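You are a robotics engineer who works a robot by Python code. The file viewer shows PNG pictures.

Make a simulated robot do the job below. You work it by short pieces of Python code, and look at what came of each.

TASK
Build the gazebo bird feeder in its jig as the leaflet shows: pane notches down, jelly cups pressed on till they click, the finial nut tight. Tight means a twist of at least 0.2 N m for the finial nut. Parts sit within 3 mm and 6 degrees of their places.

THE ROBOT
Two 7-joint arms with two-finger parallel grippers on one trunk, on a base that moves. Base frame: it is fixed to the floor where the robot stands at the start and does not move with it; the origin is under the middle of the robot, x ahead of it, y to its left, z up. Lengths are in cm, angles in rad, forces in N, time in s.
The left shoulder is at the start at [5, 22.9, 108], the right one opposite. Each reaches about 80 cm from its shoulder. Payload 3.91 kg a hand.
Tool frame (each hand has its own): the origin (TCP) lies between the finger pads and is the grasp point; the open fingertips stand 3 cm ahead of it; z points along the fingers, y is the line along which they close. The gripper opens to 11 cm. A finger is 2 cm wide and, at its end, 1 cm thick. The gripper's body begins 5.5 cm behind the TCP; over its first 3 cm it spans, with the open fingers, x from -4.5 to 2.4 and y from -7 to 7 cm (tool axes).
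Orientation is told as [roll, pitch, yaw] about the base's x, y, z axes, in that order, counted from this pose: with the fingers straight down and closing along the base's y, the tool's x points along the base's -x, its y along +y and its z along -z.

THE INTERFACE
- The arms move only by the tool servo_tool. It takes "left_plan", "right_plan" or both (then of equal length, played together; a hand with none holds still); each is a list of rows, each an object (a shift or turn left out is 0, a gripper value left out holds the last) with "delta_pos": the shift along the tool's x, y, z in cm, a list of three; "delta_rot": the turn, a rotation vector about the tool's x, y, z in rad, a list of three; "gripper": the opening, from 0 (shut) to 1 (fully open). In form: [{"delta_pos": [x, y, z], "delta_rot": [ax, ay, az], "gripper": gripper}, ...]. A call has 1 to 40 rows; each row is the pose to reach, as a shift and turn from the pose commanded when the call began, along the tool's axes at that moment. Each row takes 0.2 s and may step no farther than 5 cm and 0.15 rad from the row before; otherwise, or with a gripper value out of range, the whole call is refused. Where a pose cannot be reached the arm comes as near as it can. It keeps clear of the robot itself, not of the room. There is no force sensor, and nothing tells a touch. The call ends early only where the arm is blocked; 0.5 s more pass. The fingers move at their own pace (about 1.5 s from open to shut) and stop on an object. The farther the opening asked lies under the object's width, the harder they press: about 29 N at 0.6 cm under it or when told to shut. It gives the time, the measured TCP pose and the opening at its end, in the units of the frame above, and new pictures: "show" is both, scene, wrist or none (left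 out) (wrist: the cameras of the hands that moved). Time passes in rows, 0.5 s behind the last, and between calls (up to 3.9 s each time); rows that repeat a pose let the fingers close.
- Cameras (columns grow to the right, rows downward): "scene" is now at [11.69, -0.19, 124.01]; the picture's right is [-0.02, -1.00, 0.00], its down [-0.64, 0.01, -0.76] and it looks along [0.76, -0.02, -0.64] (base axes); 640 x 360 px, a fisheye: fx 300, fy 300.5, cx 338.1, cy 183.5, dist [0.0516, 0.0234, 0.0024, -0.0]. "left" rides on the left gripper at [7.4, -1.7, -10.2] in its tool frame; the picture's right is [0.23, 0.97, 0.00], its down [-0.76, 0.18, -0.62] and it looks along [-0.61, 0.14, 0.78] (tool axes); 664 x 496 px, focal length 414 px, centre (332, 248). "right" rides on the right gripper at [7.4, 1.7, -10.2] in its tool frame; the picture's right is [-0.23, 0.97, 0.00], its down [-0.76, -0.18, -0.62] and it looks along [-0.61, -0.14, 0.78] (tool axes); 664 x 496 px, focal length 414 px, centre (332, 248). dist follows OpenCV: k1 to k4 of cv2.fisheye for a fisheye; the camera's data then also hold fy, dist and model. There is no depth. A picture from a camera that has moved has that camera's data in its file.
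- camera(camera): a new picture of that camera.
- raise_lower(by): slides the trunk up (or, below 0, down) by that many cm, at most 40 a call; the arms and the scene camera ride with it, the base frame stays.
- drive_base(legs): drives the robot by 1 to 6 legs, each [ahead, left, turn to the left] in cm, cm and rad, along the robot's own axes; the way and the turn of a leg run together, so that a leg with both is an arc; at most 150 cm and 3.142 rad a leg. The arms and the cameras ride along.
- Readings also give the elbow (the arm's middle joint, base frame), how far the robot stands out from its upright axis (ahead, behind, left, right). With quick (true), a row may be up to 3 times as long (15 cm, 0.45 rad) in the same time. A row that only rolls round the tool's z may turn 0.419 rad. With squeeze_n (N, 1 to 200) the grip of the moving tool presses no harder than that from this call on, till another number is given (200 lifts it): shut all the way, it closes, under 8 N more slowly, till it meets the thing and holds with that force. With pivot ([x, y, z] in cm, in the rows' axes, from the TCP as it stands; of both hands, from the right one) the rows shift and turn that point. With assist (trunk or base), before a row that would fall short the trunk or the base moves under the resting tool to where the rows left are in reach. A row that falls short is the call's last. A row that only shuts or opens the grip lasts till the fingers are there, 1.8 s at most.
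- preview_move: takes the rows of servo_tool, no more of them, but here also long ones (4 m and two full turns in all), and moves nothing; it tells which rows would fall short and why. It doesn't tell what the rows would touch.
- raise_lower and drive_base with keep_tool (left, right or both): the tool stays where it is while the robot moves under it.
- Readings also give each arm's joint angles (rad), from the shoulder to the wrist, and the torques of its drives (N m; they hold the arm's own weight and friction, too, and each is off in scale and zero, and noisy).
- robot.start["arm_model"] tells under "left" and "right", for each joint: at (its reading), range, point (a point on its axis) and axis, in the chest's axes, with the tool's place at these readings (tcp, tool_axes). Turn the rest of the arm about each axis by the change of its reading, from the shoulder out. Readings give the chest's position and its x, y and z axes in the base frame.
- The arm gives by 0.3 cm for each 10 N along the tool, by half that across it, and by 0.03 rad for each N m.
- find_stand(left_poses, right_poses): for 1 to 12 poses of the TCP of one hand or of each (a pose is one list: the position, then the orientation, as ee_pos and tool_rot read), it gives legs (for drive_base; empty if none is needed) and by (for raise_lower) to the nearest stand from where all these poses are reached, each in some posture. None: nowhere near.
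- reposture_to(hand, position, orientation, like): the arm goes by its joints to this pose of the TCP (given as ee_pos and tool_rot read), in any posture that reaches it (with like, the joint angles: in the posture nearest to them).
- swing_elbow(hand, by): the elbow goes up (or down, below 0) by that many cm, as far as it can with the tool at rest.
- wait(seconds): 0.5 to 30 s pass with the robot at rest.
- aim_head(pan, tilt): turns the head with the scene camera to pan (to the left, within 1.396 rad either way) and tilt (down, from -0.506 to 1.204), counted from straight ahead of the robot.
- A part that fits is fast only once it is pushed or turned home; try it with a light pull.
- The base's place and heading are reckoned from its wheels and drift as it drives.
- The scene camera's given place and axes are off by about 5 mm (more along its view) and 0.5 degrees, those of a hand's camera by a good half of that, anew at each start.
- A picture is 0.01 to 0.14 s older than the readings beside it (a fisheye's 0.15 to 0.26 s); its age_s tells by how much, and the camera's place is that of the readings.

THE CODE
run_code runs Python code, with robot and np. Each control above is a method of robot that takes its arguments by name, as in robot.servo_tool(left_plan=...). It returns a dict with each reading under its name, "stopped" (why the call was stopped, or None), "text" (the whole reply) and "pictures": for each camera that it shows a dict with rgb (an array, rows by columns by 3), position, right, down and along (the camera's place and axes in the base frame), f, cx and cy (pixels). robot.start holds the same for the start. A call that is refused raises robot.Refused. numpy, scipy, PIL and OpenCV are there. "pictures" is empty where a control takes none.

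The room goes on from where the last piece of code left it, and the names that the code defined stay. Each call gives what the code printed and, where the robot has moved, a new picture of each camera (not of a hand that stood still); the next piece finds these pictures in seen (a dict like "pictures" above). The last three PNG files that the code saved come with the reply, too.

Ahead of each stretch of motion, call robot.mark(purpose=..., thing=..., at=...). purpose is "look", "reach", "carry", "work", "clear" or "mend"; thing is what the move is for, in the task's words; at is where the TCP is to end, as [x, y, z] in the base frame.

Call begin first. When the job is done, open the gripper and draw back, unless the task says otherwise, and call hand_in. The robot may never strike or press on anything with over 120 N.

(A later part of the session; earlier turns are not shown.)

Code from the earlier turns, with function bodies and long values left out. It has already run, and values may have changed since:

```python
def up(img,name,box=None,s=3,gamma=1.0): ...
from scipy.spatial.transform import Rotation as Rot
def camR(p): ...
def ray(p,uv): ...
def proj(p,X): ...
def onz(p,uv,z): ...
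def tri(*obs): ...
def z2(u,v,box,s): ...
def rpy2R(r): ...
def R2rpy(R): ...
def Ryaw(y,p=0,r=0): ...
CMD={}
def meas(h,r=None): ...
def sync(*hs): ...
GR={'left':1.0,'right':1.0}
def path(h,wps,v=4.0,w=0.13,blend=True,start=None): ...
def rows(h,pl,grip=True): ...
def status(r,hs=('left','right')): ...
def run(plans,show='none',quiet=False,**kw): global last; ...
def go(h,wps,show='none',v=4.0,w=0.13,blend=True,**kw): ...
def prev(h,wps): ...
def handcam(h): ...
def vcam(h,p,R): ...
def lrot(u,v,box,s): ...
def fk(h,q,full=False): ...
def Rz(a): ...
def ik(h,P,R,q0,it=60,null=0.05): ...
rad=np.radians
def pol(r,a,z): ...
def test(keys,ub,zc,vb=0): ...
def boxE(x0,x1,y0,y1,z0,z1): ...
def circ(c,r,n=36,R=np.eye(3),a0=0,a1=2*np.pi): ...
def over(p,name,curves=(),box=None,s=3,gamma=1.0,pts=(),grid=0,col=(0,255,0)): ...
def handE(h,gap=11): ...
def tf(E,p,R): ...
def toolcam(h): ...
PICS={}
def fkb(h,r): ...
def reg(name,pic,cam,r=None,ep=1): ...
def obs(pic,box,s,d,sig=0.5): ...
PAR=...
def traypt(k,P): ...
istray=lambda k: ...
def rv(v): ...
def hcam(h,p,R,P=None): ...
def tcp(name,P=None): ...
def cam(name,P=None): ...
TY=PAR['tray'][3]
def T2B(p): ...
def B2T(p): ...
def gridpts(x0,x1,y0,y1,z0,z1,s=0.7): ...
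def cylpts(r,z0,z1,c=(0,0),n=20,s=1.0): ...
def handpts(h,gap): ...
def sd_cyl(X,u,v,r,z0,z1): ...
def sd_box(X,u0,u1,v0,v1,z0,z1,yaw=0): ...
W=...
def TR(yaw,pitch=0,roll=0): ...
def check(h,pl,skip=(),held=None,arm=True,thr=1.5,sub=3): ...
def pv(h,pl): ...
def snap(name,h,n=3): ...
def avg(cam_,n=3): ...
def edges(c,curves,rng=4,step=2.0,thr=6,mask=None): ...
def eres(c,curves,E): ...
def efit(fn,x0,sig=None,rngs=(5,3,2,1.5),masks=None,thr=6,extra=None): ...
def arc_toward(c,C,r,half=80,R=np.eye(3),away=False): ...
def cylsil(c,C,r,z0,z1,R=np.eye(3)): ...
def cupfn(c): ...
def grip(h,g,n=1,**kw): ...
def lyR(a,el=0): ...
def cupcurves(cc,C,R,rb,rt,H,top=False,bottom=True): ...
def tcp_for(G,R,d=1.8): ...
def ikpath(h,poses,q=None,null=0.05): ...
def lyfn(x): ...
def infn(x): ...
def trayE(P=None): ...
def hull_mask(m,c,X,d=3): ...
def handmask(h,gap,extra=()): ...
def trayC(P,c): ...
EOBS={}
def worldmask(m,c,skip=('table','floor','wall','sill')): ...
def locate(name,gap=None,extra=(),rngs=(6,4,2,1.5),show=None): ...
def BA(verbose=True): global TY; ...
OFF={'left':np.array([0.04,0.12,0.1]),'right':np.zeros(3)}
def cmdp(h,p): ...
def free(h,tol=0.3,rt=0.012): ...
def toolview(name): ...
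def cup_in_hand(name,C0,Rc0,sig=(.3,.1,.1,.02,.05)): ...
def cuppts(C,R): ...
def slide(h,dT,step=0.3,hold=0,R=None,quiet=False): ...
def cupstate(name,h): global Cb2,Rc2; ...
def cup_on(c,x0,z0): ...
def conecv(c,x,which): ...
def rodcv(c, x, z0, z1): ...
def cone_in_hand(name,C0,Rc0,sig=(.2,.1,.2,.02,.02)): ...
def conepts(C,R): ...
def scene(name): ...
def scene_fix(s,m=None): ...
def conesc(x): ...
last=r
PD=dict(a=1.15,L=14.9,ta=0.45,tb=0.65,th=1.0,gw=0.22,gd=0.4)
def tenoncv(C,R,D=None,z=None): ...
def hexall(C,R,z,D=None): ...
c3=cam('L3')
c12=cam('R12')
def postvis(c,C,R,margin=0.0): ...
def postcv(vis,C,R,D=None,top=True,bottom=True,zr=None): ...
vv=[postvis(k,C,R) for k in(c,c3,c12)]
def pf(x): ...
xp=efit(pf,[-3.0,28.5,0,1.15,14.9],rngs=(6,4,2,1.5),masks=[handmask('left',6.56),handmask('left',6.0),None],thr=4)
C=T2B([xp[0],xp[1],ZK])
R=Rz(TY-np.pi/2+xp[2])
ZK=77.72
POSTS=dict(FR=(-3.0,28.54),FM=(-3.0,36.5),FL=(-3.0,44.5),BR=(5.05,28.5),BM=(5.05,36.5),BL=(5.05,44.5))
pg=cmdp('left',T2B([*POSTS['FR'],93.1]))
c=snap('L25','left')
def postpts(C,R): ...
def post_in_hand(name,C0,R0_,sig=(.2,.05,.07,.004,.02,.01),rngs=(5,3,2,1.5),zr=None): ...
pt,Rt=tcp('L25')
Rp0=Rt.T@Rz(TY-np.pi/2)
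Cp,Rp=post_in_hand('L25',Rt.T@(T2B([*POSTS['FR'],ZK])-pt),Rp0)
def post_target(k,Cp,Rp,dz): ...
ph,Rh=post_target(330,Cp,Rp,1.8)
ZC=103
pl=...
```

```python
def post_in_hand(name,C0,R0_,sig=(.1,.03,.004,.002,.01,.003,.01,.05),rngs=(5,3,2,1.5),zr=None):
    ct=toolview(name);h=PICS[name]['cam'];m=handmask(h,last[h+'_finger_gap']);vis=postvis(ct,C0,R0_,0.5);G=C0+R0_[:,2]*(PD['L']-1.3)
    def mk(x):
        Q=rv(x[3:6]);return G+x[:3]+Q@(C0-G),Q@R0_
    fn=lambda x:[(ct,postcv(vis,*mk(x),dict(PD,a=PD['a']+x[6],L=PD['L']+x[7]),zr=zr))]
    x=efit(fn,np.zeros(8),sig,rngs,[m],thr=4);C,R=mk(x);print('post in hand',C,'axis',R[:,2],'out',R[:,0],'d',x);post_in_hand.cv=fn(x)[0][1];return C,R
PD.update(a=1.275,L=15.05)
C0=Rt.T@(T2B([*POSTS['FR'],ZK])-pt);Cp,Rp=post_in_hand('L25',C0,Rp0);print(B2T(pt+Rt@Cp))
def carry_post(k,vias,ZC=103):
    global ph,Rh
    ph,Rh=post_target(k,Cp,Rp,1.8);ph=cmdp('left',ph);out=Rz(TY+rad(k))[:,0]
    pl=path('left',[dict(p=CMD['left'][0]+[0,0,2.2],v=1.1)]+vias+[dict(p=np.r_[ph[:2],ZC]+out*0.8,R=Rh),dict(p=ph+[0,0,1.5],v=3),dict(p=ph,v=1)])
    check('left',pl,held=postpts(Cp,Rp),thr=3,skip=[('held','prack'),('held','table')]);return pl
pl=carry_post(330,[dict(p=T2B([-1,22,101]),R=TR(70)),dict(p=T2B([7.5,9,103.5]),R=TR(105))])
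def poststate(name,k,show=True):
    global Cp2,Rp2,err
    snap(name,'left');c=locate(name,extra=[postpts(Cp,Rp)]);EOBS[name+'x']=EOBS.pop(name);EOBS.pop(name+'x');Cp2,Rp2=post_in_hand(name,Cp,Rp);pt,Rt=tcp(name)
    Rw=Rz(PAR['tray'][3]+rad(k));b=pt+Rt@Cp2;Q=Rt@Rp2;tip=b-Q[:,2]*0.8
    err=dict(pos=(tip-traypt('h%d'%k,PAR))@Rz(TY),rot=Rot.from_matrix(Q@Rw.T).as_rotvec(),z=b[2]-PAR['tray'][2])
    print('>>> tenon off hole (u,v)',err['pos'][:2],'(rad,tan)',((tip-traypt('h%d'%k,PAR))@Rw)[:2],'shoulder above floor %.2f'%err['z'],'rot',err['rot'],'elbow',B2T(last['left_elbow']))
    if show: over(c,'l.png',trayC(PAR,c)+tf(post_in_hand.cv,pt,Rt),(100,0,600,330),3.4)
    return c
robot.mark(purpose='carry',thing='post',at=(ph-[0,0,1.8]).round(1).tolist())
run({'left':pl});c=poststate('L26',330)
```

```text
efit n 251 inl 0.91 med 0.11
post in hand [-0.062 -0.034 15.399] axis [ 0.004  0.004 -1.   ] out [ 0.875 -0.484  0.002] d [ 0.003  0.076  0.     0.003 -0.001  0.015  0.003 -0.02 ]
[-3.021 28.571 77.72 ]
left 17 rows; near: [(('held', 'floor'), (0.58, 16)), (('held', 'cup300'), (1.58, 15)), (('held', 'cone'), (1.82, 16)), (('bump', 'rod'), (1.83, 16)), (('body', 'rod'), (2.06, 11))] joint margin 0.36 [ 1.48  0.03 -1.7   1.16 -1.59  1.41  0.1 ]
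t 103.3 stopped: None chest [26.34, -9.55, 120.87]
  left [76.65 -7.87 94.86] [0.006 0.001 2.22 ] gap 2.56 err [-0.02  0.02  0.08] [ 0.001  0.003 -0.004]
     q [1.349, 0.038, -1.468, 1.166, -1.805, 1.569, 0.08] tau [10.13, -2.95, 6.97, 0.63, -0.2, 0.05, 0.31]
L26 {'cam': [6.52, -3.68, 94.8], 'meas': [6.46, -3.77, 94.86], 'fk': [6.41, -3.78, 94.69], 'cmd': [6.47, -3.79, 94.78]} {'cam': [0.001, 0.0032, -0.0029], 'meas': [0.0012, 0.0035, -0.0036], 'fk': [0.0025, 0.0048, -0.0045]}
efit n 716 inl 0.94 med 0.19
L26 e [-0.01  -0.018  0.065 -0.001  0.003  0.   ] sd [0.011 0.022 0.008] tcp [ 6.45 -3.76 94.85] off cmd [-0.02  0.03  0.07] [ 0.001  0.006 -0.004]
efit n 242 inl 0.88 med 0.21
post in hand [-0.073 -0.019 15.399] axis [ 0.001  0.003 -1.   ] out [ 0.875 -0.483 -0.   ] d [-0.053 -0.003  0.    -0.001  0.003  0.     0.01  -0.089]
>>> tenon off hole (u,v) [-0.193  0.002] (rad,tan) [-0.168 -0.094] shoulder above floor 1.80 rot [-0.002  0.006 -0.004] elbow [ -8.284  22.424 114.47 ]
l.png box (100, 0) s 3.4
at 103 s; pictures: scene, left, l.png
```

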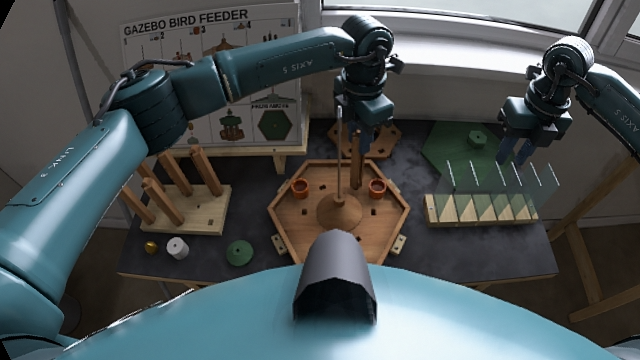

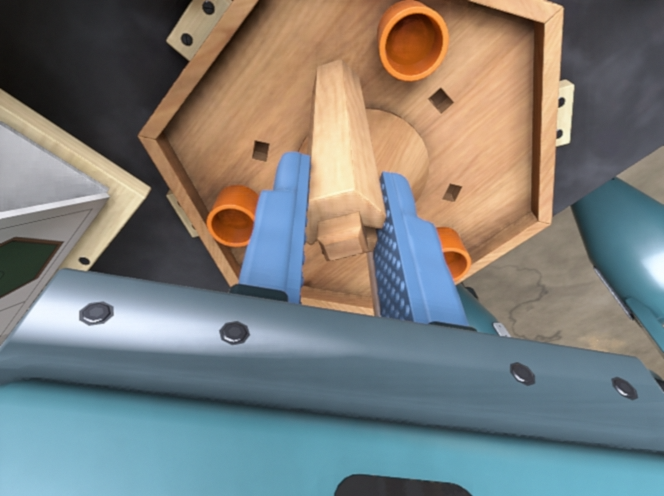

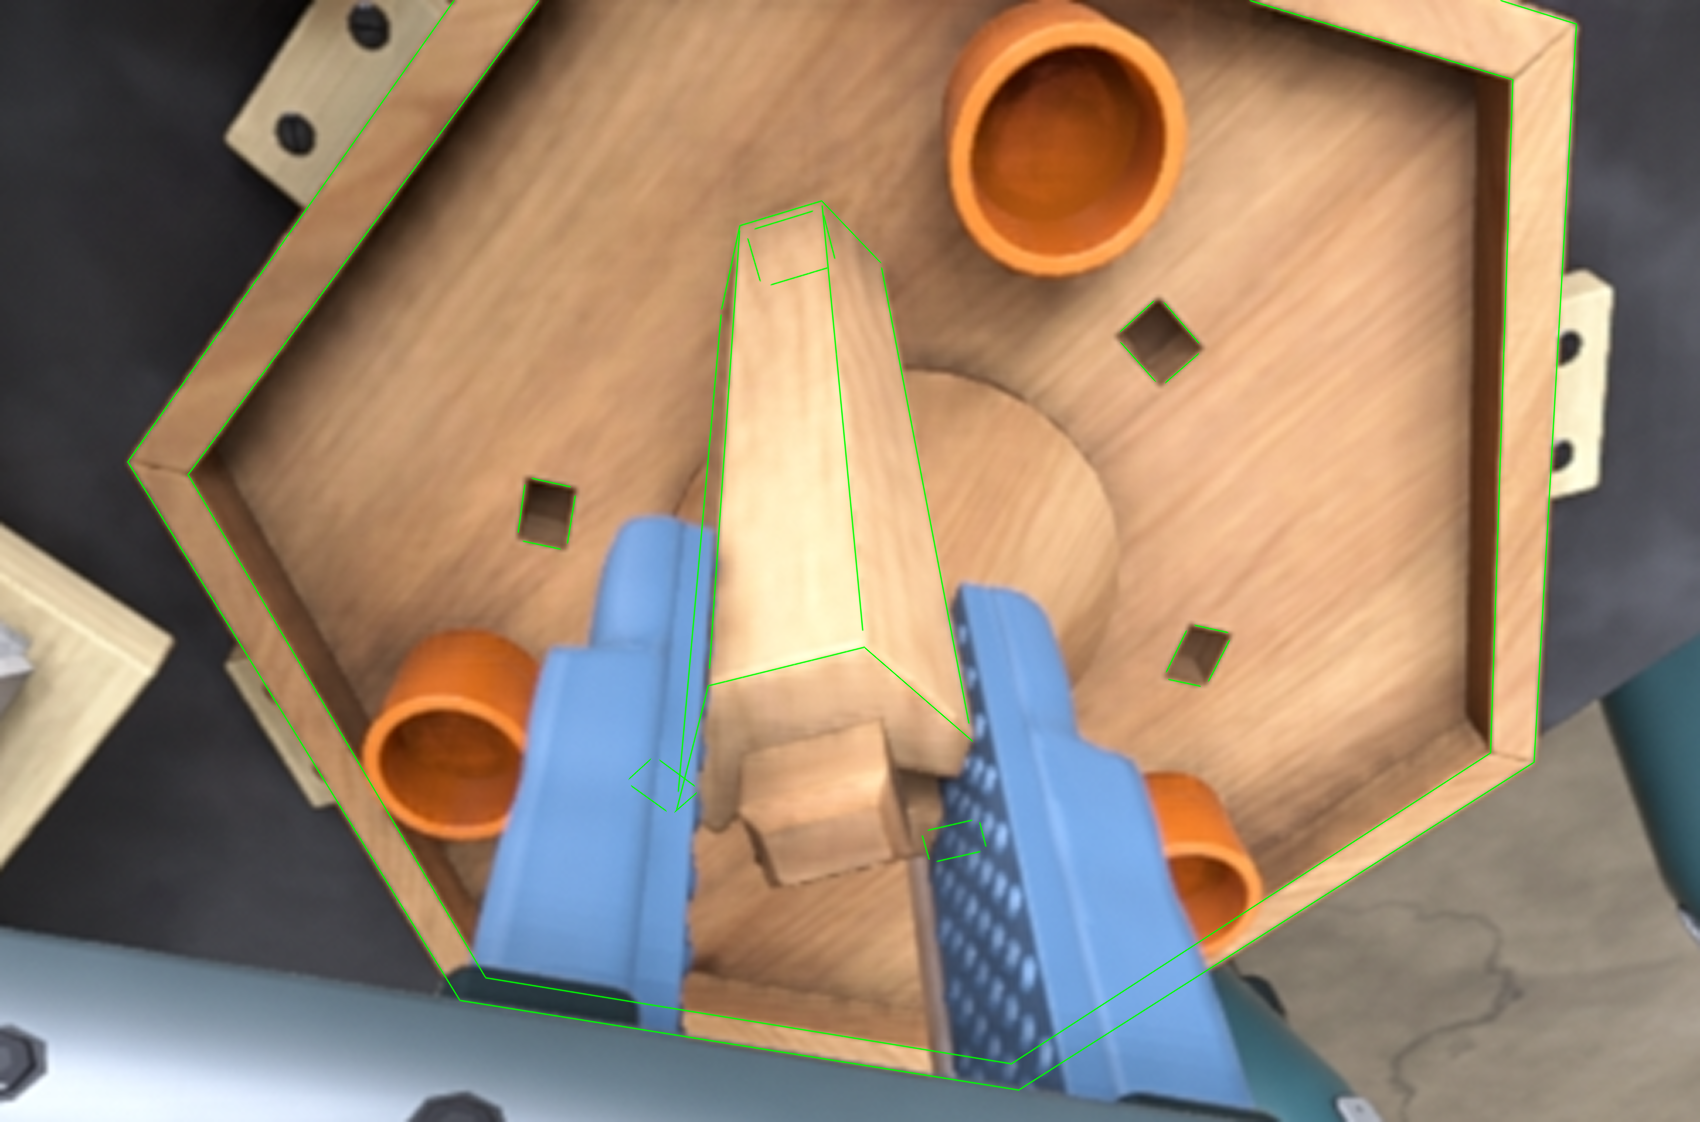

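```python
def movepts(h,ds):
    p,R=CMD[h];return run({h:[(p+Rz(TY)@np.array(d,float),R,GR[h]) for d in ds]})
e=-err['pos'];movepts('left',[[e[0],e[1],-0.25],[e[0],e[1],-0.6],[e[0],e[1],-0.95]]);c=poststate('L27',330,False)
```

```text
t 104.2 stopped: None chest [26.33, -9.55, 120.87]
  left [76.83 -7.95 93.96] [ 0.006 -0.002  2.221] gap 2.56 err [-0.03 -0.08  0.13] [ 0.004  0.005 -0.003]
     q [1.337, 0.028, -1.477, 1.141, -1.813, 1.553, 0.068] tau [10.36, -3.03, 6.47, 0.86, -0.19, -0.08, 0.35]
L27 {'cam': [6.62, -3.67, 93.89], 'meas': [6.63, -3.87, 93.96], 'fk': [6.61, -3.86, 93.78], 'cmd': [6.66, -3.79, 93.83]} {'cam': [0.0024, 0.0041, -0.0035], 'meas': [0.0036, 0.0053, -0.0026], 'fk': [0.0037, 0.0053, -0.0039]}
efit n 738 inl 0.92 med 0.19
L27 e [ 0.033 -0.022  0.092 -0.001  0.002  0.   ] sd [0.01  0.019 0.008] tcp [ 6.65 -3.83 93.97] off cmd [-0.01 -0.04  0.15] [ 0.002  0.007 -0.003]
efit n 247 inl 0.83 med 0.23
post in hand [-0.087 -0.02  15.399] axis [ 0.001  0.003 -1.   ] out [ 0.876 -0.483 -0.001] d [-0.071  0.003 -0.    -0.001  0.003  0.001  0.01  -0.125]
>>> tenon off hole (u,v) [ 0.005 -0.032] (rad,tan) [ 0.02  -0.025] shoulder above floor 0.92 rot [-0.001  0.005 -0.004] elbow [ -8.426  21.956 113.89 ]
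at 104 s; pictures: scene, left
```

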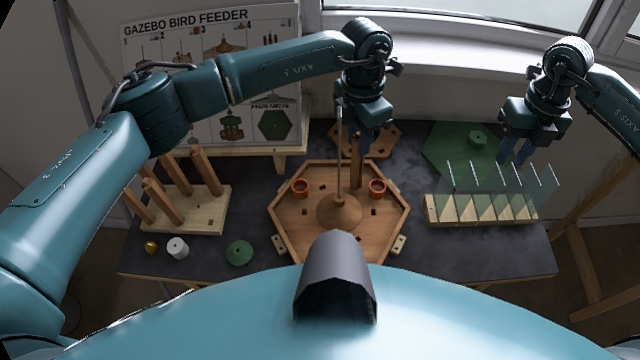

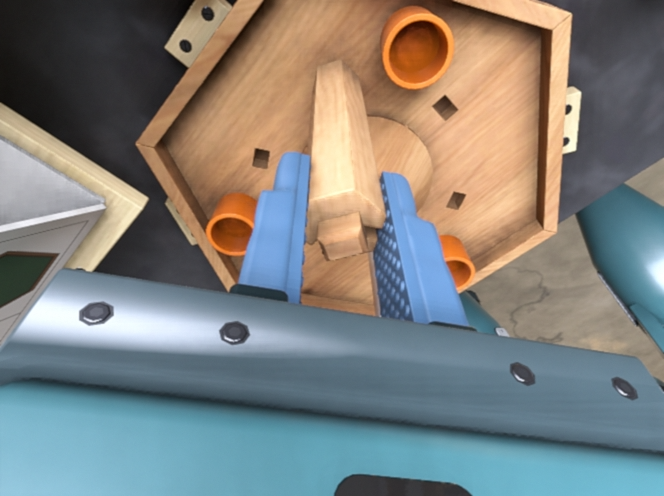

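```python
slide('left',[0,0.02,-1.25],0.32);c=poststate('L28',330,False)
```

```text
t 105.3 stopped: None chest [26.31, -9.5, 121.06]
  left [76.88 -7.85 93.13] [ 0.007 -0.003  2.218] gap 2.56 err [ 0.03 -0.    0.55] [ 0.004  0.007 -0.006]
     q [1.325, 0.021, -1.485, 1.121, -1.819, 1.538, 0.056] tau [7.83, -2.83, 4.9, -0.23, -0.38, -0.61, 0.25]
L28 {'cam': [6.88, -3.74, 93.16], 'meas': [6.69, -3.78, 93.13], 'fk': [6.75, -3.85, 93.15], 'cmd': [6.66, -3.77, 92.58]} {'cam': [0.0038, 0.0065, -0.0052], 'meas': [0.0038, 0.0067, -0.0056], 'fk': [0.0036, 0.0063, -0.0053]}
efit n 768 inl 0.92 med 0.18
L28 e [-0.074 -0.047 -0.085 -0.001  0.002  0.   ] sd [0.009 0.017 0.007] tcp [ 6.69 -3.83 93.06] off cmd [ 0.03 -0.06  0.49] [ 0.003  0.009 -0.005]
efit n 246 inl 0.83 med 0.26
post in hand [-0.055 -0.028 15.399] axis [ 0.002  0.003 -1.   ] out [ 0.876 -0.482  0.001] d [-0.019 -0.012  0.    -0.001  0.002  0.002  0.003 -0.046]
>>> tenon off hole (u,v) [ 0.032 -0.038] (rad,tan) [ 0.046 -0.017] shoulder above floor 0.01 rot [ 0.     0.009 -0.007] elbow [ -8.62   22.018 113.63 ]
at 105 s; pictures: scene, left
```

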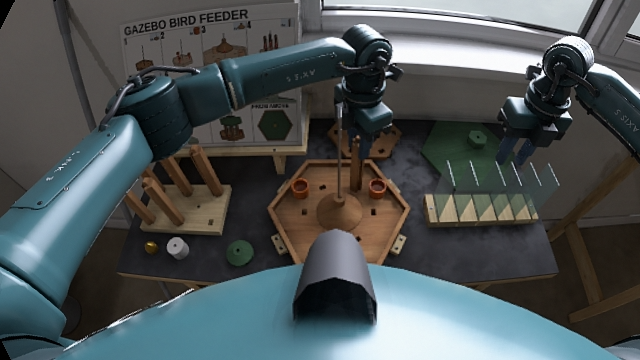

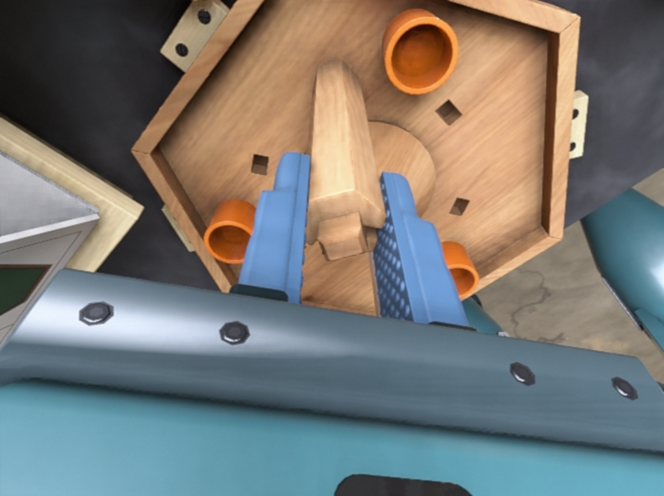

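```python
STAND={}
def post_world(name,C0,R0_,sig=(.1,.1,.002,.004,.004,.03,.01,.05),extra=(),zr=None):
    c=cam(name);h=PICS[name]['cam'];m=handmask(h,last[h+'_finger_gap'],extra);vis=postvis(c,C0,R0_,0.5)
    mk=lambda x:(C0+x[:3],rv(x[3:6])@R0_)
    fn=lambda x:[(c,postcv(vis,*mk(x),dict(PD,a=PD['a']+x[6],L=PD['L']+x[7]),zr=zr))]
    x=efit(fn,np.zeros(8),sig,(5,3,2,1.5),[m],thr=4);post_world.cv=fn(x)[0][1];return *mk(x),x
def release_post(name,k):
    W['post%d'%k]=('c',*pol(7.5,k,0)[:2],1.47,77,93.9)
    robot.mark(purpose='clear',thing='post',at=(CMD['left'][0]+[0,0,5]).round(1).tolist())
    p,R=CMD['left'];run({'left':[(p+[0,0,0.33],R,0.0),(p+[0,0,0.35],R,0.55),(p+[0,0,0.35],R,0.55)]},quiet=True)
    snap(name,'left');locate(name);EOBS.pop(name)
    C,R,x=post_world(name,traypt('h%d'%k,PAR),Rz(PAR['tray'][3]+rad(k)));STAND[k]=(B2T(C),x[3:6]);print('>>> post',k,'stands off',x[:2]@Rz(TY+rad(k))[:2,:2],'tilt',x[3:5],'yaw %.3f'%x[5])
def to_post(n,yaw,vias):
    global pg
    pg=cmdp('left',T2B([*POSTS[n],93.1]))
    pl=path('left',[dict(p=CMD['left'][0]+[0,0,4.5],v=2)]+vias+[dict(p=pg+[0,0,7],R=TR(yaw)),dict(p=pg+[0,0,3],v=2),dict(p=pg,v=1.2)])
    check('left',pl,thr=2.5);return pl
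release_post('L29',330)
pl=to_post('BR',60,[dict(p=T2B([8,-1,103.5])),dict(p=T2B([6,14,103]),R=TR(90))]);pv('left',pl)
over(cam('L29'),'l.png',trayC(PAR,cam('L29'))+post_world.cv,(200,0,500,300),3.4)
```

```text
L29 {'cam': [6.72, -3.86, 93.11], 'meas': [6.68, -3.83, 92.94], 'fk': [6.65, -3.97, 92.95], 'cmd': [6.66, -3.77, 92.93]} {'cam': [0.004, -0.0021, 0.0045], 'meas': [0.0032, -0.0025, 0.0044], 'fk': [0.0025, -0.002, 0.0032]}
efit n 641 inl 0.93 med 0.20
L29 e [-0.009  0.031 -0.046  0.001  0.003 -0.001] sd [0.01  0.018 0.008] tcp [ 6.68 -3.85 92.96] off cmd [ 0.02 -0.08  0.03] [0.004 0.    0.003]
efit n 346 inl 0.82 med 0.22
>>> post 330 stands off [-0.017 -0.004] tilt [-0.    -0.001] yaw -0.004
left 18 rows; near: [(('fing', 'post330'), (1.29, 2)), (('fing', 'postBR'), (1.56, 17)), (('bump', 'rod'), (1.92, 2)), (('arm', 'rod'), (2.08, 0)), (('body', 'rod'), (2.15, 4))] joint margin 0.38 [ 1.45  0.91 -1.69  1.62 -1.65  1.37 -1.38]
every row is in reach
l.png box (200, 0) s 3.4
at 106 s; pictures: scene, left, l.png
```

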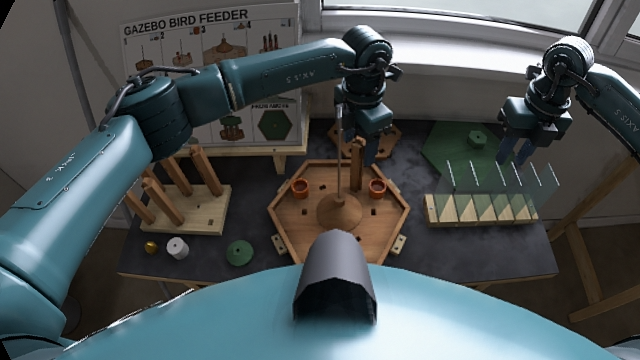

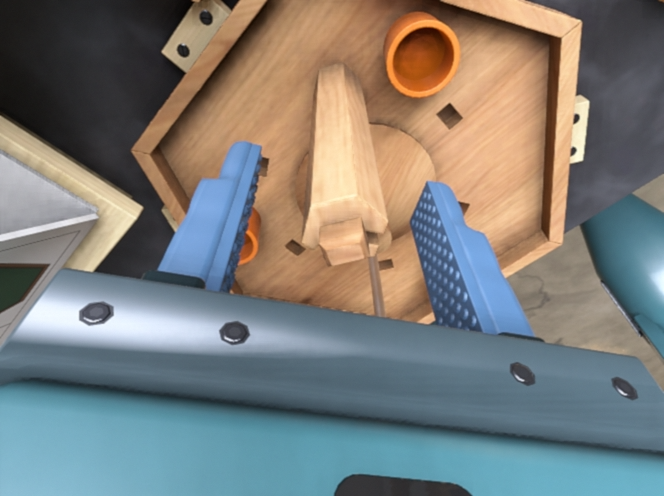

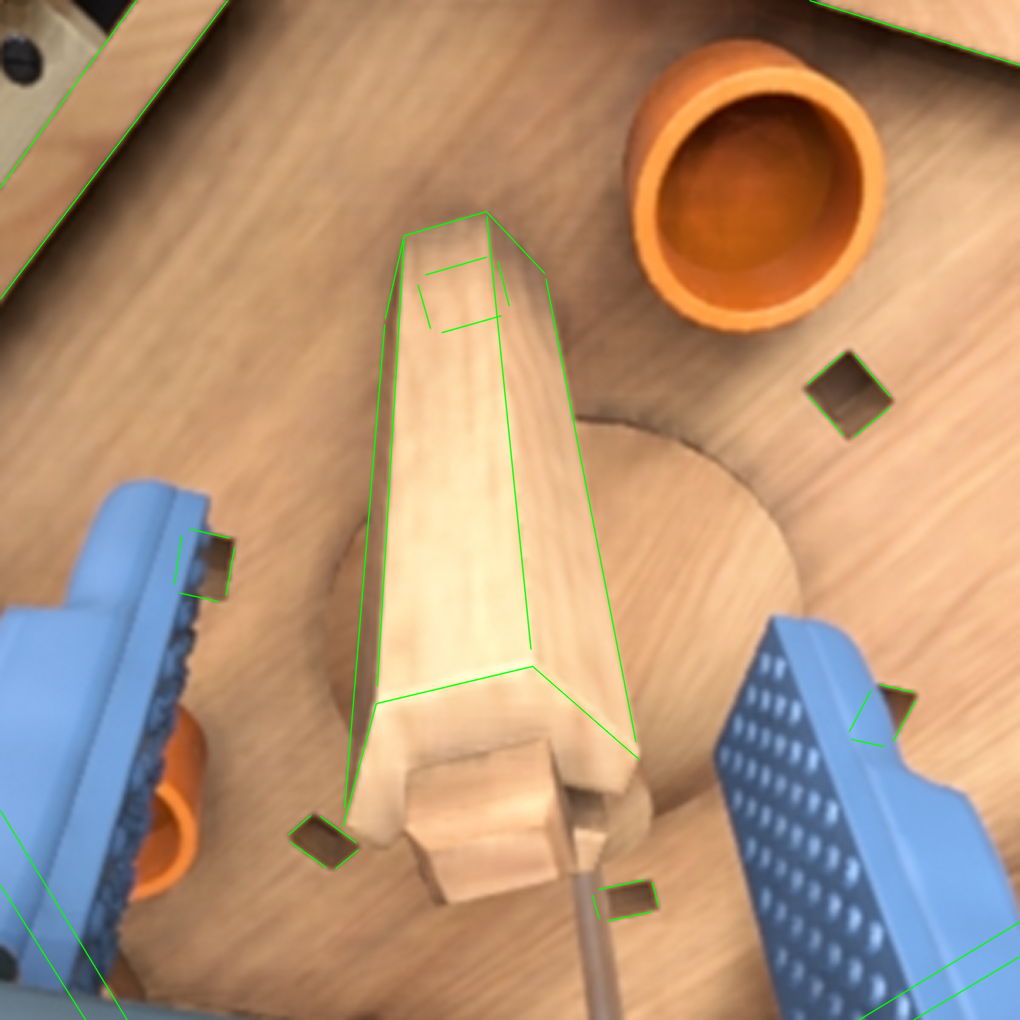

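```python
def grab_post(pl,n,name):
    global Cp,Rp
    robot.mark(purpose='reach',thing='post',at=pg.round(1).tolist())
    run({'left':pl},quiet=True);assert free('left')
    grip('left',0.0,quiet=True);print('gap',last['left_finger_gap']);assert 2.45<last['left_finger_gap']<2.7
    snap(name,'left');pt,Rt=tcp(name);del W['post'+n]
    R0_=Rt.T@Rz(TY-np.pi/2);a=np.arctan2(R0_[1,0],R0_[0,0]);R0_=Rz(np.sign(a)*np.pi/6-a)@R0_
    Cp,Rp=post_in_hand(name,Rt.T@(T2B([*POSTS[n],ZK])-pt),R0_);print(B2T(pt+Rt@Cp))
grab_post(pl,'BR','L30')
pl=carry_post(270,[dict(p=T2B([2,20,101.5]),R=TR(60)),dict(p=T2B([-7,4,103.5])),dict(p=T2B([-5.5,-6,103.5]))]);pv('left',pl)
```

```text
free [ 0.04 -0.08  0.01] 0.003
gap 2.53
L30 {'cam': [5.1, 28.51, 93.15], 'meas': [5.1, 28.46, 93.08], 'fk': [5.04, 28.34, 93.16], 'cmd': [5.0, 28.45, 93.02]} {'cam': [0.001, 0.0003, 0.0017], 'meas': [0.0014, -0.0017, 0.0013], 'fk': [0.0006, 0.0007, 0.0007]}
efit n 245 inl 0.95 med 0.12
post in hand [-0.017  0.023 15.41 ] axis [ 0.002 -0.001 -1.   ] out [ 0.874 -0.485  0.002] d [ 0.043 -0.046  0.    -0.001 -0.003  0.017  0.012 -0.007]
[ 5.074 28.477 77.72 ]
left 19 rows; near: [(('held', 'floor'), (0.58, 18)), (('held', 'cup300'), (1.68, 17)), (('held', 'cone'), (1.87, 18)), (('bump', 'rod'), (1.9, 18)), (('body', 'rod'), (2.13, 11))] joint margin 0.38 [ 1.53 -0.01 -1.76  1.37 -1.57  1.38 -0.71]
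every row is in reach
at 111 s; pictures: scene, left
```

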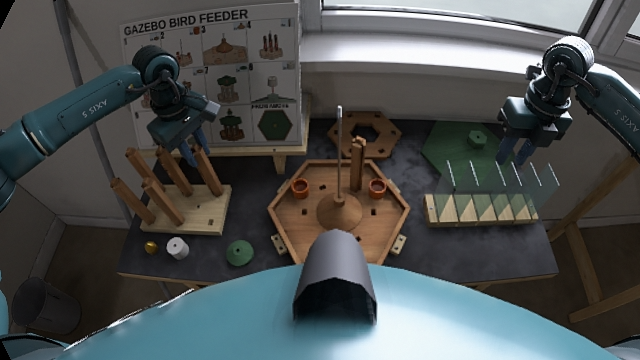

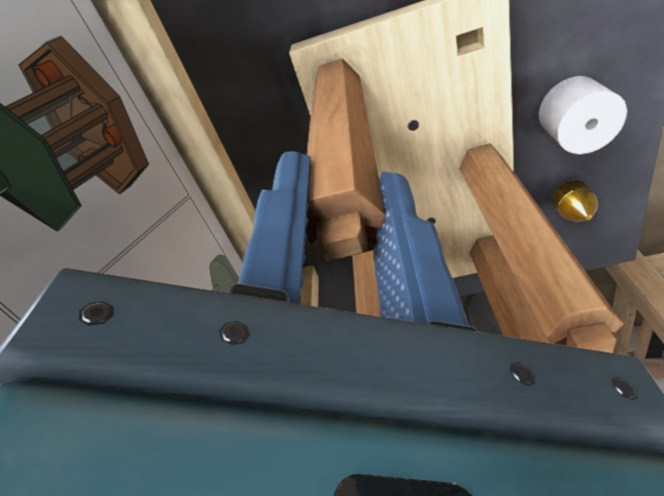

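```python
def place_post(pl,k,n):
    robot.mark(purpose='carry',thing='post',at=(ph-[0,0,1.8]).round(1).tolist())
    run({'left':pl},quiet=True);poststate(n+'a',k,False)
    e=-err['pos'];z=err['z'];assert np.hypot(*e[:2])<0.5 and abs(z-1.8)<0.3 and efit.sd[0]<0.1
    p,R=CMD['left'];d=[[e[0],e[1],-0.25],[e[0],e[1],-0.6],[e[0],e[1],0.92-z]]
    run({'left':[(p+Rz(TY)@np.array(x),R,0.0) for x in d]},quiet=True);poststate(n+'b',k,False)
    e=-err['pos'];assert np.hypot(*e[:2])<0.14 and free('left',0.3,0.015)
    slide('left',[e[0]*0.7,e[1]*0.7,-err['z']-0.3],0.32,quiet=True);poststate(n+'c',k,False);assert err['z']<0.12
    release_post(n+'d',k)
place_post(pl,270,'L31')
pl=to_post('FM',60,[dict(p=T2B([-1.5,-7.5,103.5])),dict(p=T2B([-7.5,0,104])),dict(p=T2B([-5,22,102]))])
```

```text
L31a {'cam': [0.05, -7.55, 94.96], 'meas': [0.05, -7.73, 94.92], 'fk': [-0.09, -7.68, 94.87], 'cmd': [-0.04, -7.55, 94.79]} {'cam': [0.0016, 0.0039, 0.0022], 'meas': [-0.0008, 0.0044, 0.0002], 'fk': [0.0005, 0.0041, 0.0019]}
efit n 627 inl 0.92 med 0.18
L31a e [-0.011  0.027 -0.026 -0.001  0.004  0.001] sd [0.023 0.02  0.01 ] tcp [-0.01 -7.62 94.89] off cmd [ 0.03 -0.07  0.1 ] [-0.001  0.008  0.002]
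efit n 253 inl 0.96 med 0.15
post in hand [ 0.03  0.02 15.41] axis [-0.003  0.    -1.   ] out [ 0.874 -0.485 -0.003] d [-0.014  0.011  0.     0.001  0.004 -0.    -0.002 -0.067]
>>> tenon off hole (u,v) [-0.165 -0.168] (rad,tan) [ 0.168 -0.165] shoulder above floor 1.83 rot [-0.005  0.009  0.002] elbow [ -8.42  21.01 114.22]
L31b {'cam': [0.29, -7.3, 94.16], 'meas': [0.14, -7.38, 93.94], 'fk': [0.13, -7.45, 94.0], 'cmd': [0.13, -7.39, 93.88]} {'cam': [-0.0007, 0.0043, 0.0025], 'meas': [-0.0017, 0.0048, 0.0002], 'fk': [-0.0013, 0.005, 0.0015]}
efit n 633 inl 0.91 med 0.17
L31b e [ 0.002 -0.013  0.039 -0.001  0.003  0.001] sd [0.021 0.016 0.008] tcp [ 0.19 -7.39 94.07] off cmd [ 0.06 -0.    0.19] [-0.002  0.008  0.002]
efit n 249 inl 0.95 med 0.15
post in hand [ 0.031  0.015 15.41 ] axis [-0.001  0.    -1.   ] out [ 0.874 -0.485 -0.001] d [ 0.015  0.004  0.     0.001  0.002 -0.    -0.006 -0.02 ]
>>> tenon off hole (u,v) [0.025 0.05 ] (rad,tan) [-0.05   0.025] shoulder above floor 1.00 rot [-0.004  0.008  0.003] elbow [ -8.423  21.352 114.21 ]
free [-0.03 -0.08  0.01] 0.0054
L31c {'cam': [0.18, -7.32, 93.1], 'meas': [0.2, -7.45, 92.99], 'fk': [0.17, -7.56, 93.04], 'cmd': [0.11, -7.42, 92.58]} {'cam': [0.0018, 0.0033, 0.0029], 'meas': [-0.0008, 0.0044, 0.0002], 'fk': [0.0005, 0.0039, 0.0013]}
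efit n 664 inl 0.92 med 0.16
L31c e [ 0.004 -0.028  0.053 -0.002  0.004  0.001] sd [0.018 0.015 0.008] tcp [ 0.19 -7.47 93.1 ] off cmd [ 0.08 -0.05  0.52] [-0.001  0.008  0.003]
efit n 253 inl 0.93 med 0.15
post in hand [ 0.019  0.024 15.41 ] axis [-0.    -0.001 -1.   ] out [ 0.874 -0.486  0.   ] d [ 0.011  0.004  0.     0.     0.002 -0.001 -0.003 -0.018]
>>> tenon off hole (u,v) [ 0.031 -0.002] (rad,tan) [0.002 0.031] shoulder above floor 0.03 rot [-0.003  0.008  0.004] elbow [ -8.616  20.881 113.57 ]
L31d {'cam': [0.15, -7.36, 93.02], 'meas': [0.12, -7.3, 92.98], 'fk': [0.08, -7.47, 92.94], 'cmd': [0.11, -7.42, 92.93]} {'cam': [-0.0006, 0.0036, 0.0043], 'meas': [0.001, 0.0037, 0.0002], 'fk': [0.0002, 0.004, 0.0008]}
efit n 564 inl 0.89 med 0.17
L31d e [ 0.098 -0.007  0.033 -0.     0.004  0.001] sd [0.02  0.013 0.01 ] tcp [ 0.21 -7.39 93.01] off cmd [0.1  0.03 0.09] [0.    0.008 0.003]
efit n 353 inl 0.88 med 0.19
>>> post 270 stands off [-0.008  0.033] tilt [-0.     0.004] yaw 0.000
left 21 rows; near: [(('arm', 'rod'), (1.41, 0)), (('fing', 'post270'), (1.5, 1)), (('fing', 'postFM'), (1.56, 20)), (('bump', 'rod'), (1.74, 1)), (('fing', 'rod'), (2.3, 6)), (('fing', 'postBM'), (2.44, 19))] joint margin 0.40 [ 1.43  1.26 -1.69  1.88 -1.69  1.34 -1.47]
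at 119 s; pictures: scene, left
```

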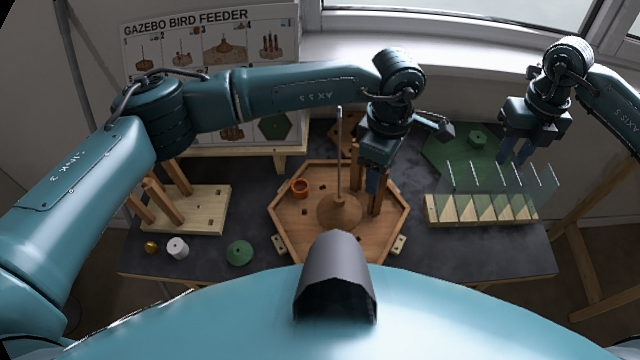

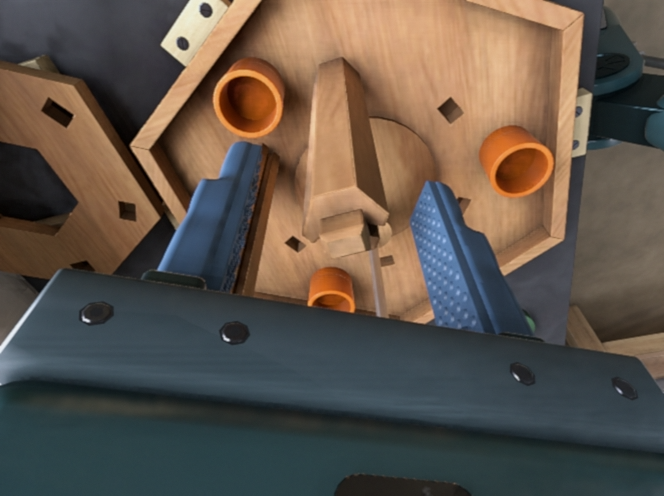

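```python
grab_post(pl,'FM','L32')
pl=carry_post(30,[dict(p=T2B([-1.5,28,99.5]),R=TR(75)),dict(p=T2B([4,14,103]),R=TR(150))],ZC=101.5);pv('left',pl)
```

```text
free [ 0.05 -0.04  0.06] 0.005
gap 2.56
L32 {'cam': [-3.03, 36.52, 93.27], 'meas': [-3.01, 36.44, 93.16], 'fk': [-2.96, 36.46, 93.08], 'cmd': [-3.05, 36.45, 93.02]} {'cam': [0.0017, 0.0053, 0.0012], 'meas': [-0.0002, 0.0045, -0.0007], 'fk': [0.0007, 0.0053, -0.0008]}
efit n 243 inl 0.88 med 0.14
post in hand [-0.055 -0.072 15.448] axis [ 0.004  0.007 -1.   ] out [ 0.868 -0.496 -0.   ] d [ 0.023  0.012  0.     0.002 -0.002  0.004 -0.004 -0.004]
[-2.984 36.502 77.72 ]
left 23 rows; near: [(('held', 'floor'), (0.58, 22)), (('held', 'cup60'), (1.68, 21)), (('bump', 'rod'), (1.77, 21)), (('held', 'cone'), (1.79, 22)), (('cam', 'leaf3'), (2.82, 18))] joint margin 0.40 [ 1.5   0.27 -1.72  1.38 -1.61  1.39  1.12]
every row is in reach
at 124 s; pictures: scene, left
```

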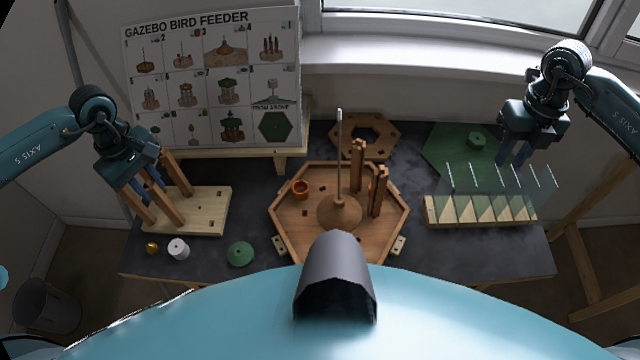

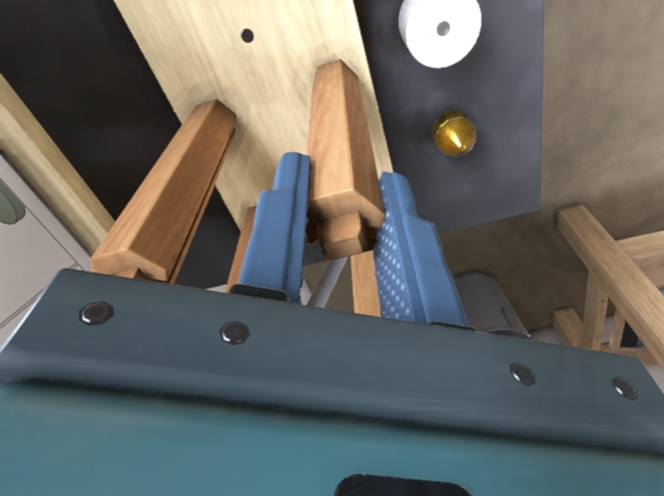

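```python
place_post(pl,30,'L33')
pl=to_post('BM',60,[dict(p=T2B([6.5,8,101.5]),R=TR(170))])
```

```text
L33a {'cam': [6.56, 3.76, 94.97], 'meas': [6.51, 3.69, 94.89], 'fk': [6.51, 3.56, 94.81], 'cmd': [6.45, 3.73, 94.82]} {'cam': [0.0017, 0.0039, -0.0013], 'meas': [0.0022, 0.0051, -0.0013], 'fk': [0.0017, 0.0035, -0.0037]}
efit n 561 inl 0.97 med 0.20
L33a e [-0.084  0.055  0.039 -0.001  0.     0.   ] sd [0.015 0.022 0.008] tcp [ 6.45  3.73 94.93] off cmd [ 0.  -0.   0.1] [ 0.001  0.004 -0.002]
efit n 224 inl 0.91 med 0.15
post in hand [-0.063 -0.044 15.448] axis [ 0.005  0.005 -1.   ] out [ 0.861 -0.508  0.001] d [ 0.002  0.004  0.    -0.002 -0.001 -0.013  0.01  -0.032]
>>> tenon off hole (u,v) [-0.125 -0.061] (rad,tan) [-0.138  0.009] shoulder above floor 1.82 rot [-0.001  0.005  0.011] elbow [ -9.383  29.387 113.6  ]
L33b {'cam': [6.72, 3.86, 94.11], 'meas': [6.65, 3.71, 93.91], 'fk': [6.77, 3.71, 93.85], 'cmd': [6.57, 3.8, 93.92]} {'cam': [0.0013, 0.0054, -0.0007], 'meas': [0.0022, 0.0051, -0.0013], 'fk': [0.0021, 0.0041, -0.0003]}
efit n 583 inl 0.97 med 0.22
L33b e [-0.062  0.007  0.116 -0.002  0.    -0.001] sd [0.016 0.021 0.009] tcp [ 6.66  3.77 94.07] off cmd [ 0.09 -0.02  0.15] [-0.     0.005 -0.002]
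efit n 220 inl 0.86 med 0.17
post in hand [-0.058 -0.043 15.448] axis [ 0.005  0.005 -1.   ] out [ 0.862 -0.507  0.002] d [ 0.008  0.003  0.    -0.002 -0.001 -0.013  0.007 -0.027]
>>> tenon off hole (u,v) [ 0.075 -0.035] (rad,tan) [ 0.047 -0.068] shoulder above floor 0.97 rot [-0.002  0.006  0.011] elbow [ -9.361  29.405 113.26 ]
free [ 0.11 -0.12 -0.12] 0.0046
L33c {'cam': [6.63, 3.87, 93.2], 'meas': [6.57, 3.7, 93.05], 'fk': [6.64, 3.65, 93.14], 'cmd': [6.52, 3.82, 92.65]} {'cam': [0.0018, 0.0011, -0.0026], 'meas': [0.0029, -0.0009, -0.0023], 'fk': [0.0037, 0.0002, -0.0038]}
efit n 602 inl 0.95 med 0.20
L33c e [-0.1    0.07   0.001 -0.001  0.001  0.001] sd [0.018 0.018 0.009] tcp [ 6.52  3.82 93.13] off cmd [0.   0.   0.48] [ 0.002  0.001 -0.002]
efit n 230 inl 0.83 med 0.17
post in hand [-0.063 -0.036 15.448] axis [ 0.005  0.004 -1.   ] out [ 0.863 -0.505  0.003] d [ 0.013 -0.002  0.    -0.003 -0.001 -0.01   0.006 -0.015]
>>> tenon off hole (u,v) [0.009 0.026] (rad,tan) [0.021 0.018] shoulder above floor 0.03 rot [-0.001  0.002  0.008] elbow [ -9.417  29.079 112.97 ]
L33d {'cam': [6.64, 3.86, 93.2], 'meas': [6.59, 3.69, 93.06], 'fk': [6.69, 3.72, 92.99], 'cmd': [6.52, 3.82, 93.0]} {'cam': [0.0026, 0.0015, -0.0026], 'meas': [0.0049, -0.0007, -0.0023], 'fk': [0.0034, 0.0006, -0.0008]}
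efit n 517 inl 0.97 med 0.18
L33d e [-0.114  0.045  0.04  -0.002  0.001 -0.   ] sd [0.021 0.017 0.009] tcp [ 6.53  3.81 93.12] off cmd [ 0.01 -0.01  0.12] [ 0.002  0.001 -0.002]
efit n 310 inl 0.82 med 0.14
>>> post 30 stands off [0.011 0.023] tilt [-0.     0.003] yaw 0.005
left 24 rows; near: [(('fing', 'post30'), (1.1, 2)), (('fing', 'post330'), (1.47, 0)), (('cam', 'leaf2'), (1.55, 0)), (('fing', 'postBM'), (1.56, 23)), (('bump', 'rod'), (1.87, 0))] joint margin 0.40 [ 1.43  1.04 -1.67  1.54 -1.63  1.35 -1.59]
at 133 s; pictures: scene, left
```

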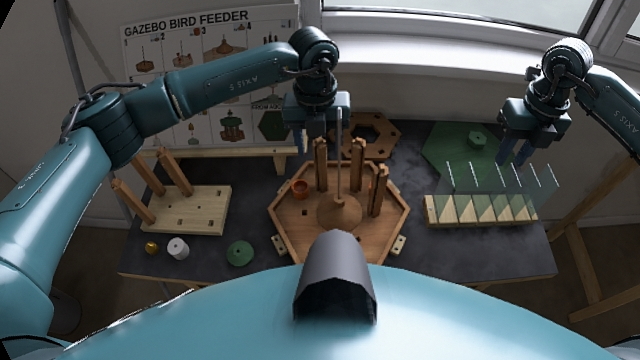

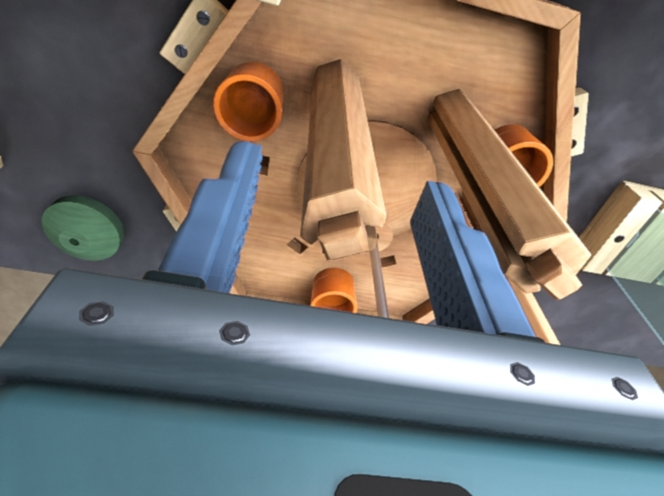

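```python
pl=to_post('BM',120,[dict(p=T2B([6,7,101.5]),R=TR(175))])
grab_post(pl,'BM','L34')
pl=carry_post(210,[dict(p=T2B([2,28,99.5]),R=TR(110)),dict(p=T2B([-7.5,8,102.5]),R=TR(72))],ZC=102.5);pv('left',pl)
```

```text
left 17 rows; near: [(('fing', 'post30'), (1.2, 2)), (('fing', 'post330'), (1.47, 0)), (('fing', 'postBM'), (1.51, 16)), (('cam', 'leaf2'), (1.54, 0)), (('bump', 'rod'), (1.87, 0))] joint margin 0.39 [ 1.41  1.04 -1.63  1.54 -1.65  1.37 -0.55]
free [-0.04 -0.06 -0.14] 0.0053
gap 2.54
L34 {'cam': [5.05, 36.47, 93.21], 'meas': [5.02, 36.42, 92.99], 'fk': [5.02, 36.44, 93.03], 'cmd': [5.0, 36.45, 93.02]} {'cam': [0.0048, 0.0046, -0.0013], 'meas': [0.0026, 0.0032, -0.0028], 'fk': [0.0034, 0.0015, -0.0031]}
efit n 250 inl 0.86 med 0.15
post in hand [-0.014 -0.007 15.357] axis [-0.004  0.002 -1.   ] out [ 0.866  0.5   -0.003] d [-0.038  0.064 -0.     0.001 -0.001 -0.     0.005 -0.012]
[ 4.989 36.52  77.72 ]
left 18 rows; near: [(('held', 'floor'), (0.58, 17)), (('body', 'rod'), (1.58, 12)), (('held', 'cup180'), (1.64, 16)), (('held', 'cone'), (1.88, 17)), (('bump', 'rod'), (1.99, 16))] joint margin 0.41 [ 1.53  0.14 -1.76  1.72 -1.65  1.39 -0.5 ]
every row is in reach
at 138 s; pictures: scene, left
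```

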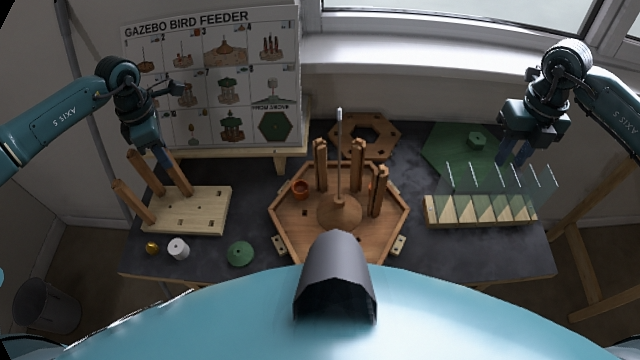

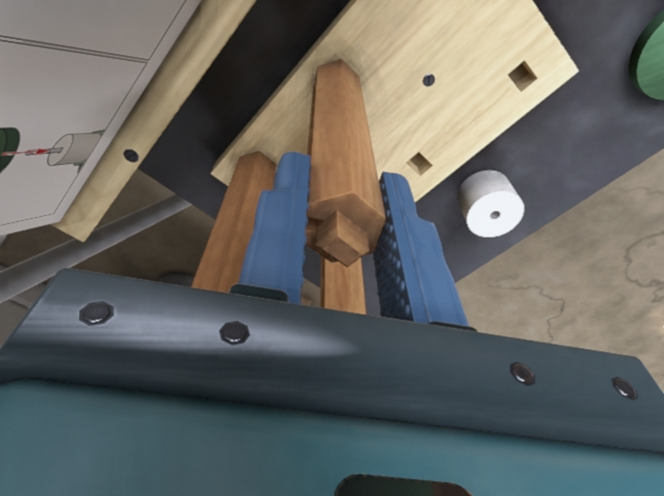

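```python
place_post(pl,210,'L35')
pl=to_post('FL',60,[dict(p=T2B([-8,-2,101.5])),dict(p=T2B([-7.5,10,101.5]))])
```

```text
L35a {'cam': [-6.49, -3.89, 94.82], 'meas': [-6.54, -3.89, 94.79], 'fk': [-6.54, -3.87, 94.88], 'cmd': [-6.57, -3.88, 94.73]} {'cam': [0.0031, 0.0011, 0.0006], 'meas': [0.0019, -0.0006, 0.0006], 'fk': [0.003, 0.0017, 0.0015]}
efit n 437 inl 0.99 med 0.18
L35a e [-0.051 -0.014  0.019  0.     0.002  0.   ] sd [0.023 0.022 0.016] tcp [-6.58 -3.89 94.85] off cmd [-0.01 -0.01  0.12] [0.003 0.002 0.001]
efit n 247 inl 0.86 med 0.17
post in hand [-0.03  -0.035 15.351] axis [-0.027  0.012 -1.   ] out [ 0.863  0.505 -0.017] d [-0.335  0.115 -0.     0.011  0.023  0.005  0.035 -0.6  ]
>>> tenon off hole (u,v) [-0.06  -0.031] (rad,tan) [ 0.067 -0.003] shoulder above floor 1.85 rot [-0.023  0.002 -0.004] elbow [ -8.704  26.163 114.16 ]
L35b {'cam': [-6.19, -3.84, 94.0], 'meas': [-6.42, -3.88, 93.81], 'fk': [-6.47, -3.87, 93.96], 'cmd': [-6.51, -3.85, 93.81]} {'cam': [0.0032, -0.0002, 0.0014], 'meas': [0.0027, 0.0012, -0.0004], 'fk': [0.0027, 0.0009, 0.0]}
efit n 414 inl 0.99 med 0.16
L35b e [-0.14  -0.034 -0.001  0.     0.001  0.001] sd [0.019 0.019 0.014] tcp [-6.5  -3.88 93.92] off cmd [ 0.01 -0.04  0.12] [0.003 0.001 0.001]
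efit n 249 inl 0.86 med 0.15
post in hand [-0.02  -0.04  15.353] axis [-0.021  0.01  -1.   ] out [ 0.863  0.506 -0.013] d [-0.241  0.082 -0.     0.008  0.017  0.007  0.027 -0.44 ]
>>> tenon off hole (u,v) [ 0.034 -0.031] (rad,tan) [-0.014  0.044] shoulder above floor 0.91 rot [-0.016  0.    -0.006] elbow [ -8.633  25.893 113.6  ]
free [ 0.02 -0.08 -0.  ] 0.0028
L35c {'cam': [-6.46, -3.77, 93.18], 'meas': [-6.53, -3.91, 93.04], 'fk': [-6.54, -3.9, 93.02], 'cmd': [-6.53, -3.83, 92.59]} {'cam': [0.004, -0.0001, 0.0017], 'meas': [0.0037, -0.0014, 0.0016], 'fk': [0.0025, -0.0001, 0.0014]}
efit n 407 inl 0.99 med 0.17
L35c e [-0.032 -0.015 -0.052 -0.     0.002 -0.   ] sd [0.019 0.018 0.014] tcp [-6.54 -3.87 93.03] off cmd [-0.01 -0.05  0.43] [0.003 0.001 0.001]
efit n 249 inl 0.82 med 0.21
post in hand [-0.034 -0.03  15.357] axis [-0.005  0.004 -1.   ] out [ 0.862  0.507 -0.002] d [-0.038  0.01   0.     0.002  0.001  0.008  0.019 -0.06 ]
>>> tenon off hole (u,v) [-0.002  0.017] (rad,tan) [-0.006 -0.016] shoulder above floor 0.02 rot [ 0.001 -0.    -0.007] elbow [ -8.444  25.872 113.27 ]
L35d {'cam': [-6.43, -3.77, 93.16], 'meas': [-6.48, -3.89, 92.98], 'fk': [-6.44, -3.9, 93.04], 'cmd': [-6.53, -3.83, 92.94]} {'cam': [0.0036, -0.0012, 0.0017], 'meas': [0.002, -0.0029, -0.0004], 'fk': [0.0015, -0.0017, 0.0008]}
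efit n 398 inl 0.98 med 0.16
L35d e [-0.079 -0.007  0.057 -0.     0.004  0.   ] sd [0.025 0.019 0.017] tcp [-6.53 -3.85 93.12] off cmd [ 0.   -0.02  0.17] [0.002 0.002 0.001]
efit n 345 inl 0.77 med 0.20
>>> post 210 stands off [-0.014 -0.028] tilt [-0.009  0.001] yaw -0.013
left 21 rows; near: [(('fing', 'post210'), (1.34, 2)), (('fing', 'post270'), (1.4, 0)), (('fing', 'postFL'), (1.56, 20)), (('body', 'rod'), (1.63, 4)), (('bump', 'rod'), (1.93, 0)), (('fing', 'postBL'), (2.44, 19))] joint margin 0.37 [ 1.39  1.37 -1.65  1.73 -1.65  1.33 -1.73]
at 145 s; pictures: scene, left
```

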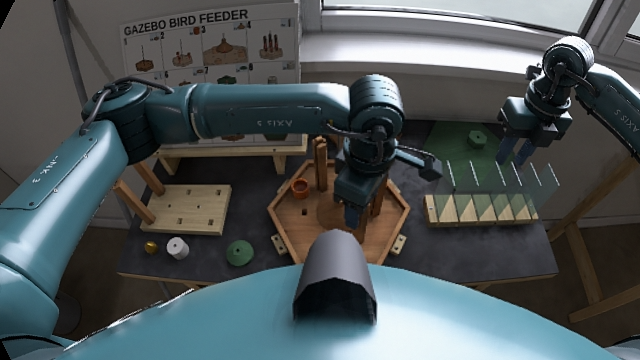

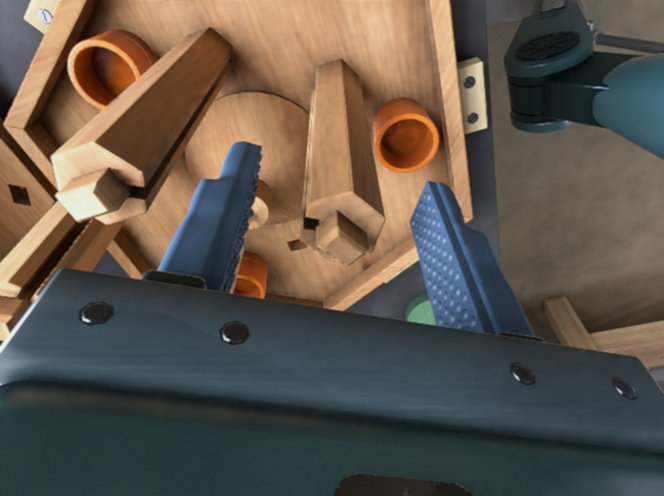

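```python
post_in_hand.__defaults__=((.1,.03,.004,.002,.01,.003,.01,.008),(5,3,2,1.5),None)
grab_post(pl,'FL','L36')
pl=carry_post(90,[dict(p=T2B([-3,36,98.5]),R=TR(85)),dict(p=T2B([-1.5,20,101]),R=TR(180))],ZC=100.5);pv('left',pl)
```

```text
free [-0.01 -0.11 -0.02] 0.0035
gap 2.55
L36 {'cam': [-2.91, 44.5, 93.07], 'meas': [-3.05, 44.44, 93.12], 'fk': [-2.94, 44.34, 93.03], 'cmd': [-3.05, 44.45, 93.02]} {'cam': [0.0033, -0.0016, 0.0006], 'meas': [0.0014, -0.0017, 0.0003], 'fk': [0.0037, -0.002, -0.0011]}
efit n 243 inl 0.91 med 0.17
post in hand [-0.019  0.035 15.354] axis [ 0.    -0.001 -1.   ] out [ 0.866 -0.499  0.001] d [ 0.025 -0.045 -0.    -0.001 -0.004  0.001  0.016  0.001]
[-2.957 44.502 77.72 ]
left 31 rows; near: [(('held', 'floor'), (0.58, 30)), (('held', 'cup60'), (1.7, 29)), (('bump', 'rod'), (1.79, 29)), (('held', 'cone'), (1.8, 30))] joint margin 0.41 [ 1.5   0.47 -1.72  1.74 -1.66  1.41  2.33]
left hand would fall short: row 28, 29, 30, 31 (row 28: joint 7 at its end (1 is at the shoulder); short by 0.3 cm and 0.96 rad; another posture of the arm reaches the last pose; with assist the robot looks for a place from which the rows are in reach)
at 150 s; pictures: scene, left
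```

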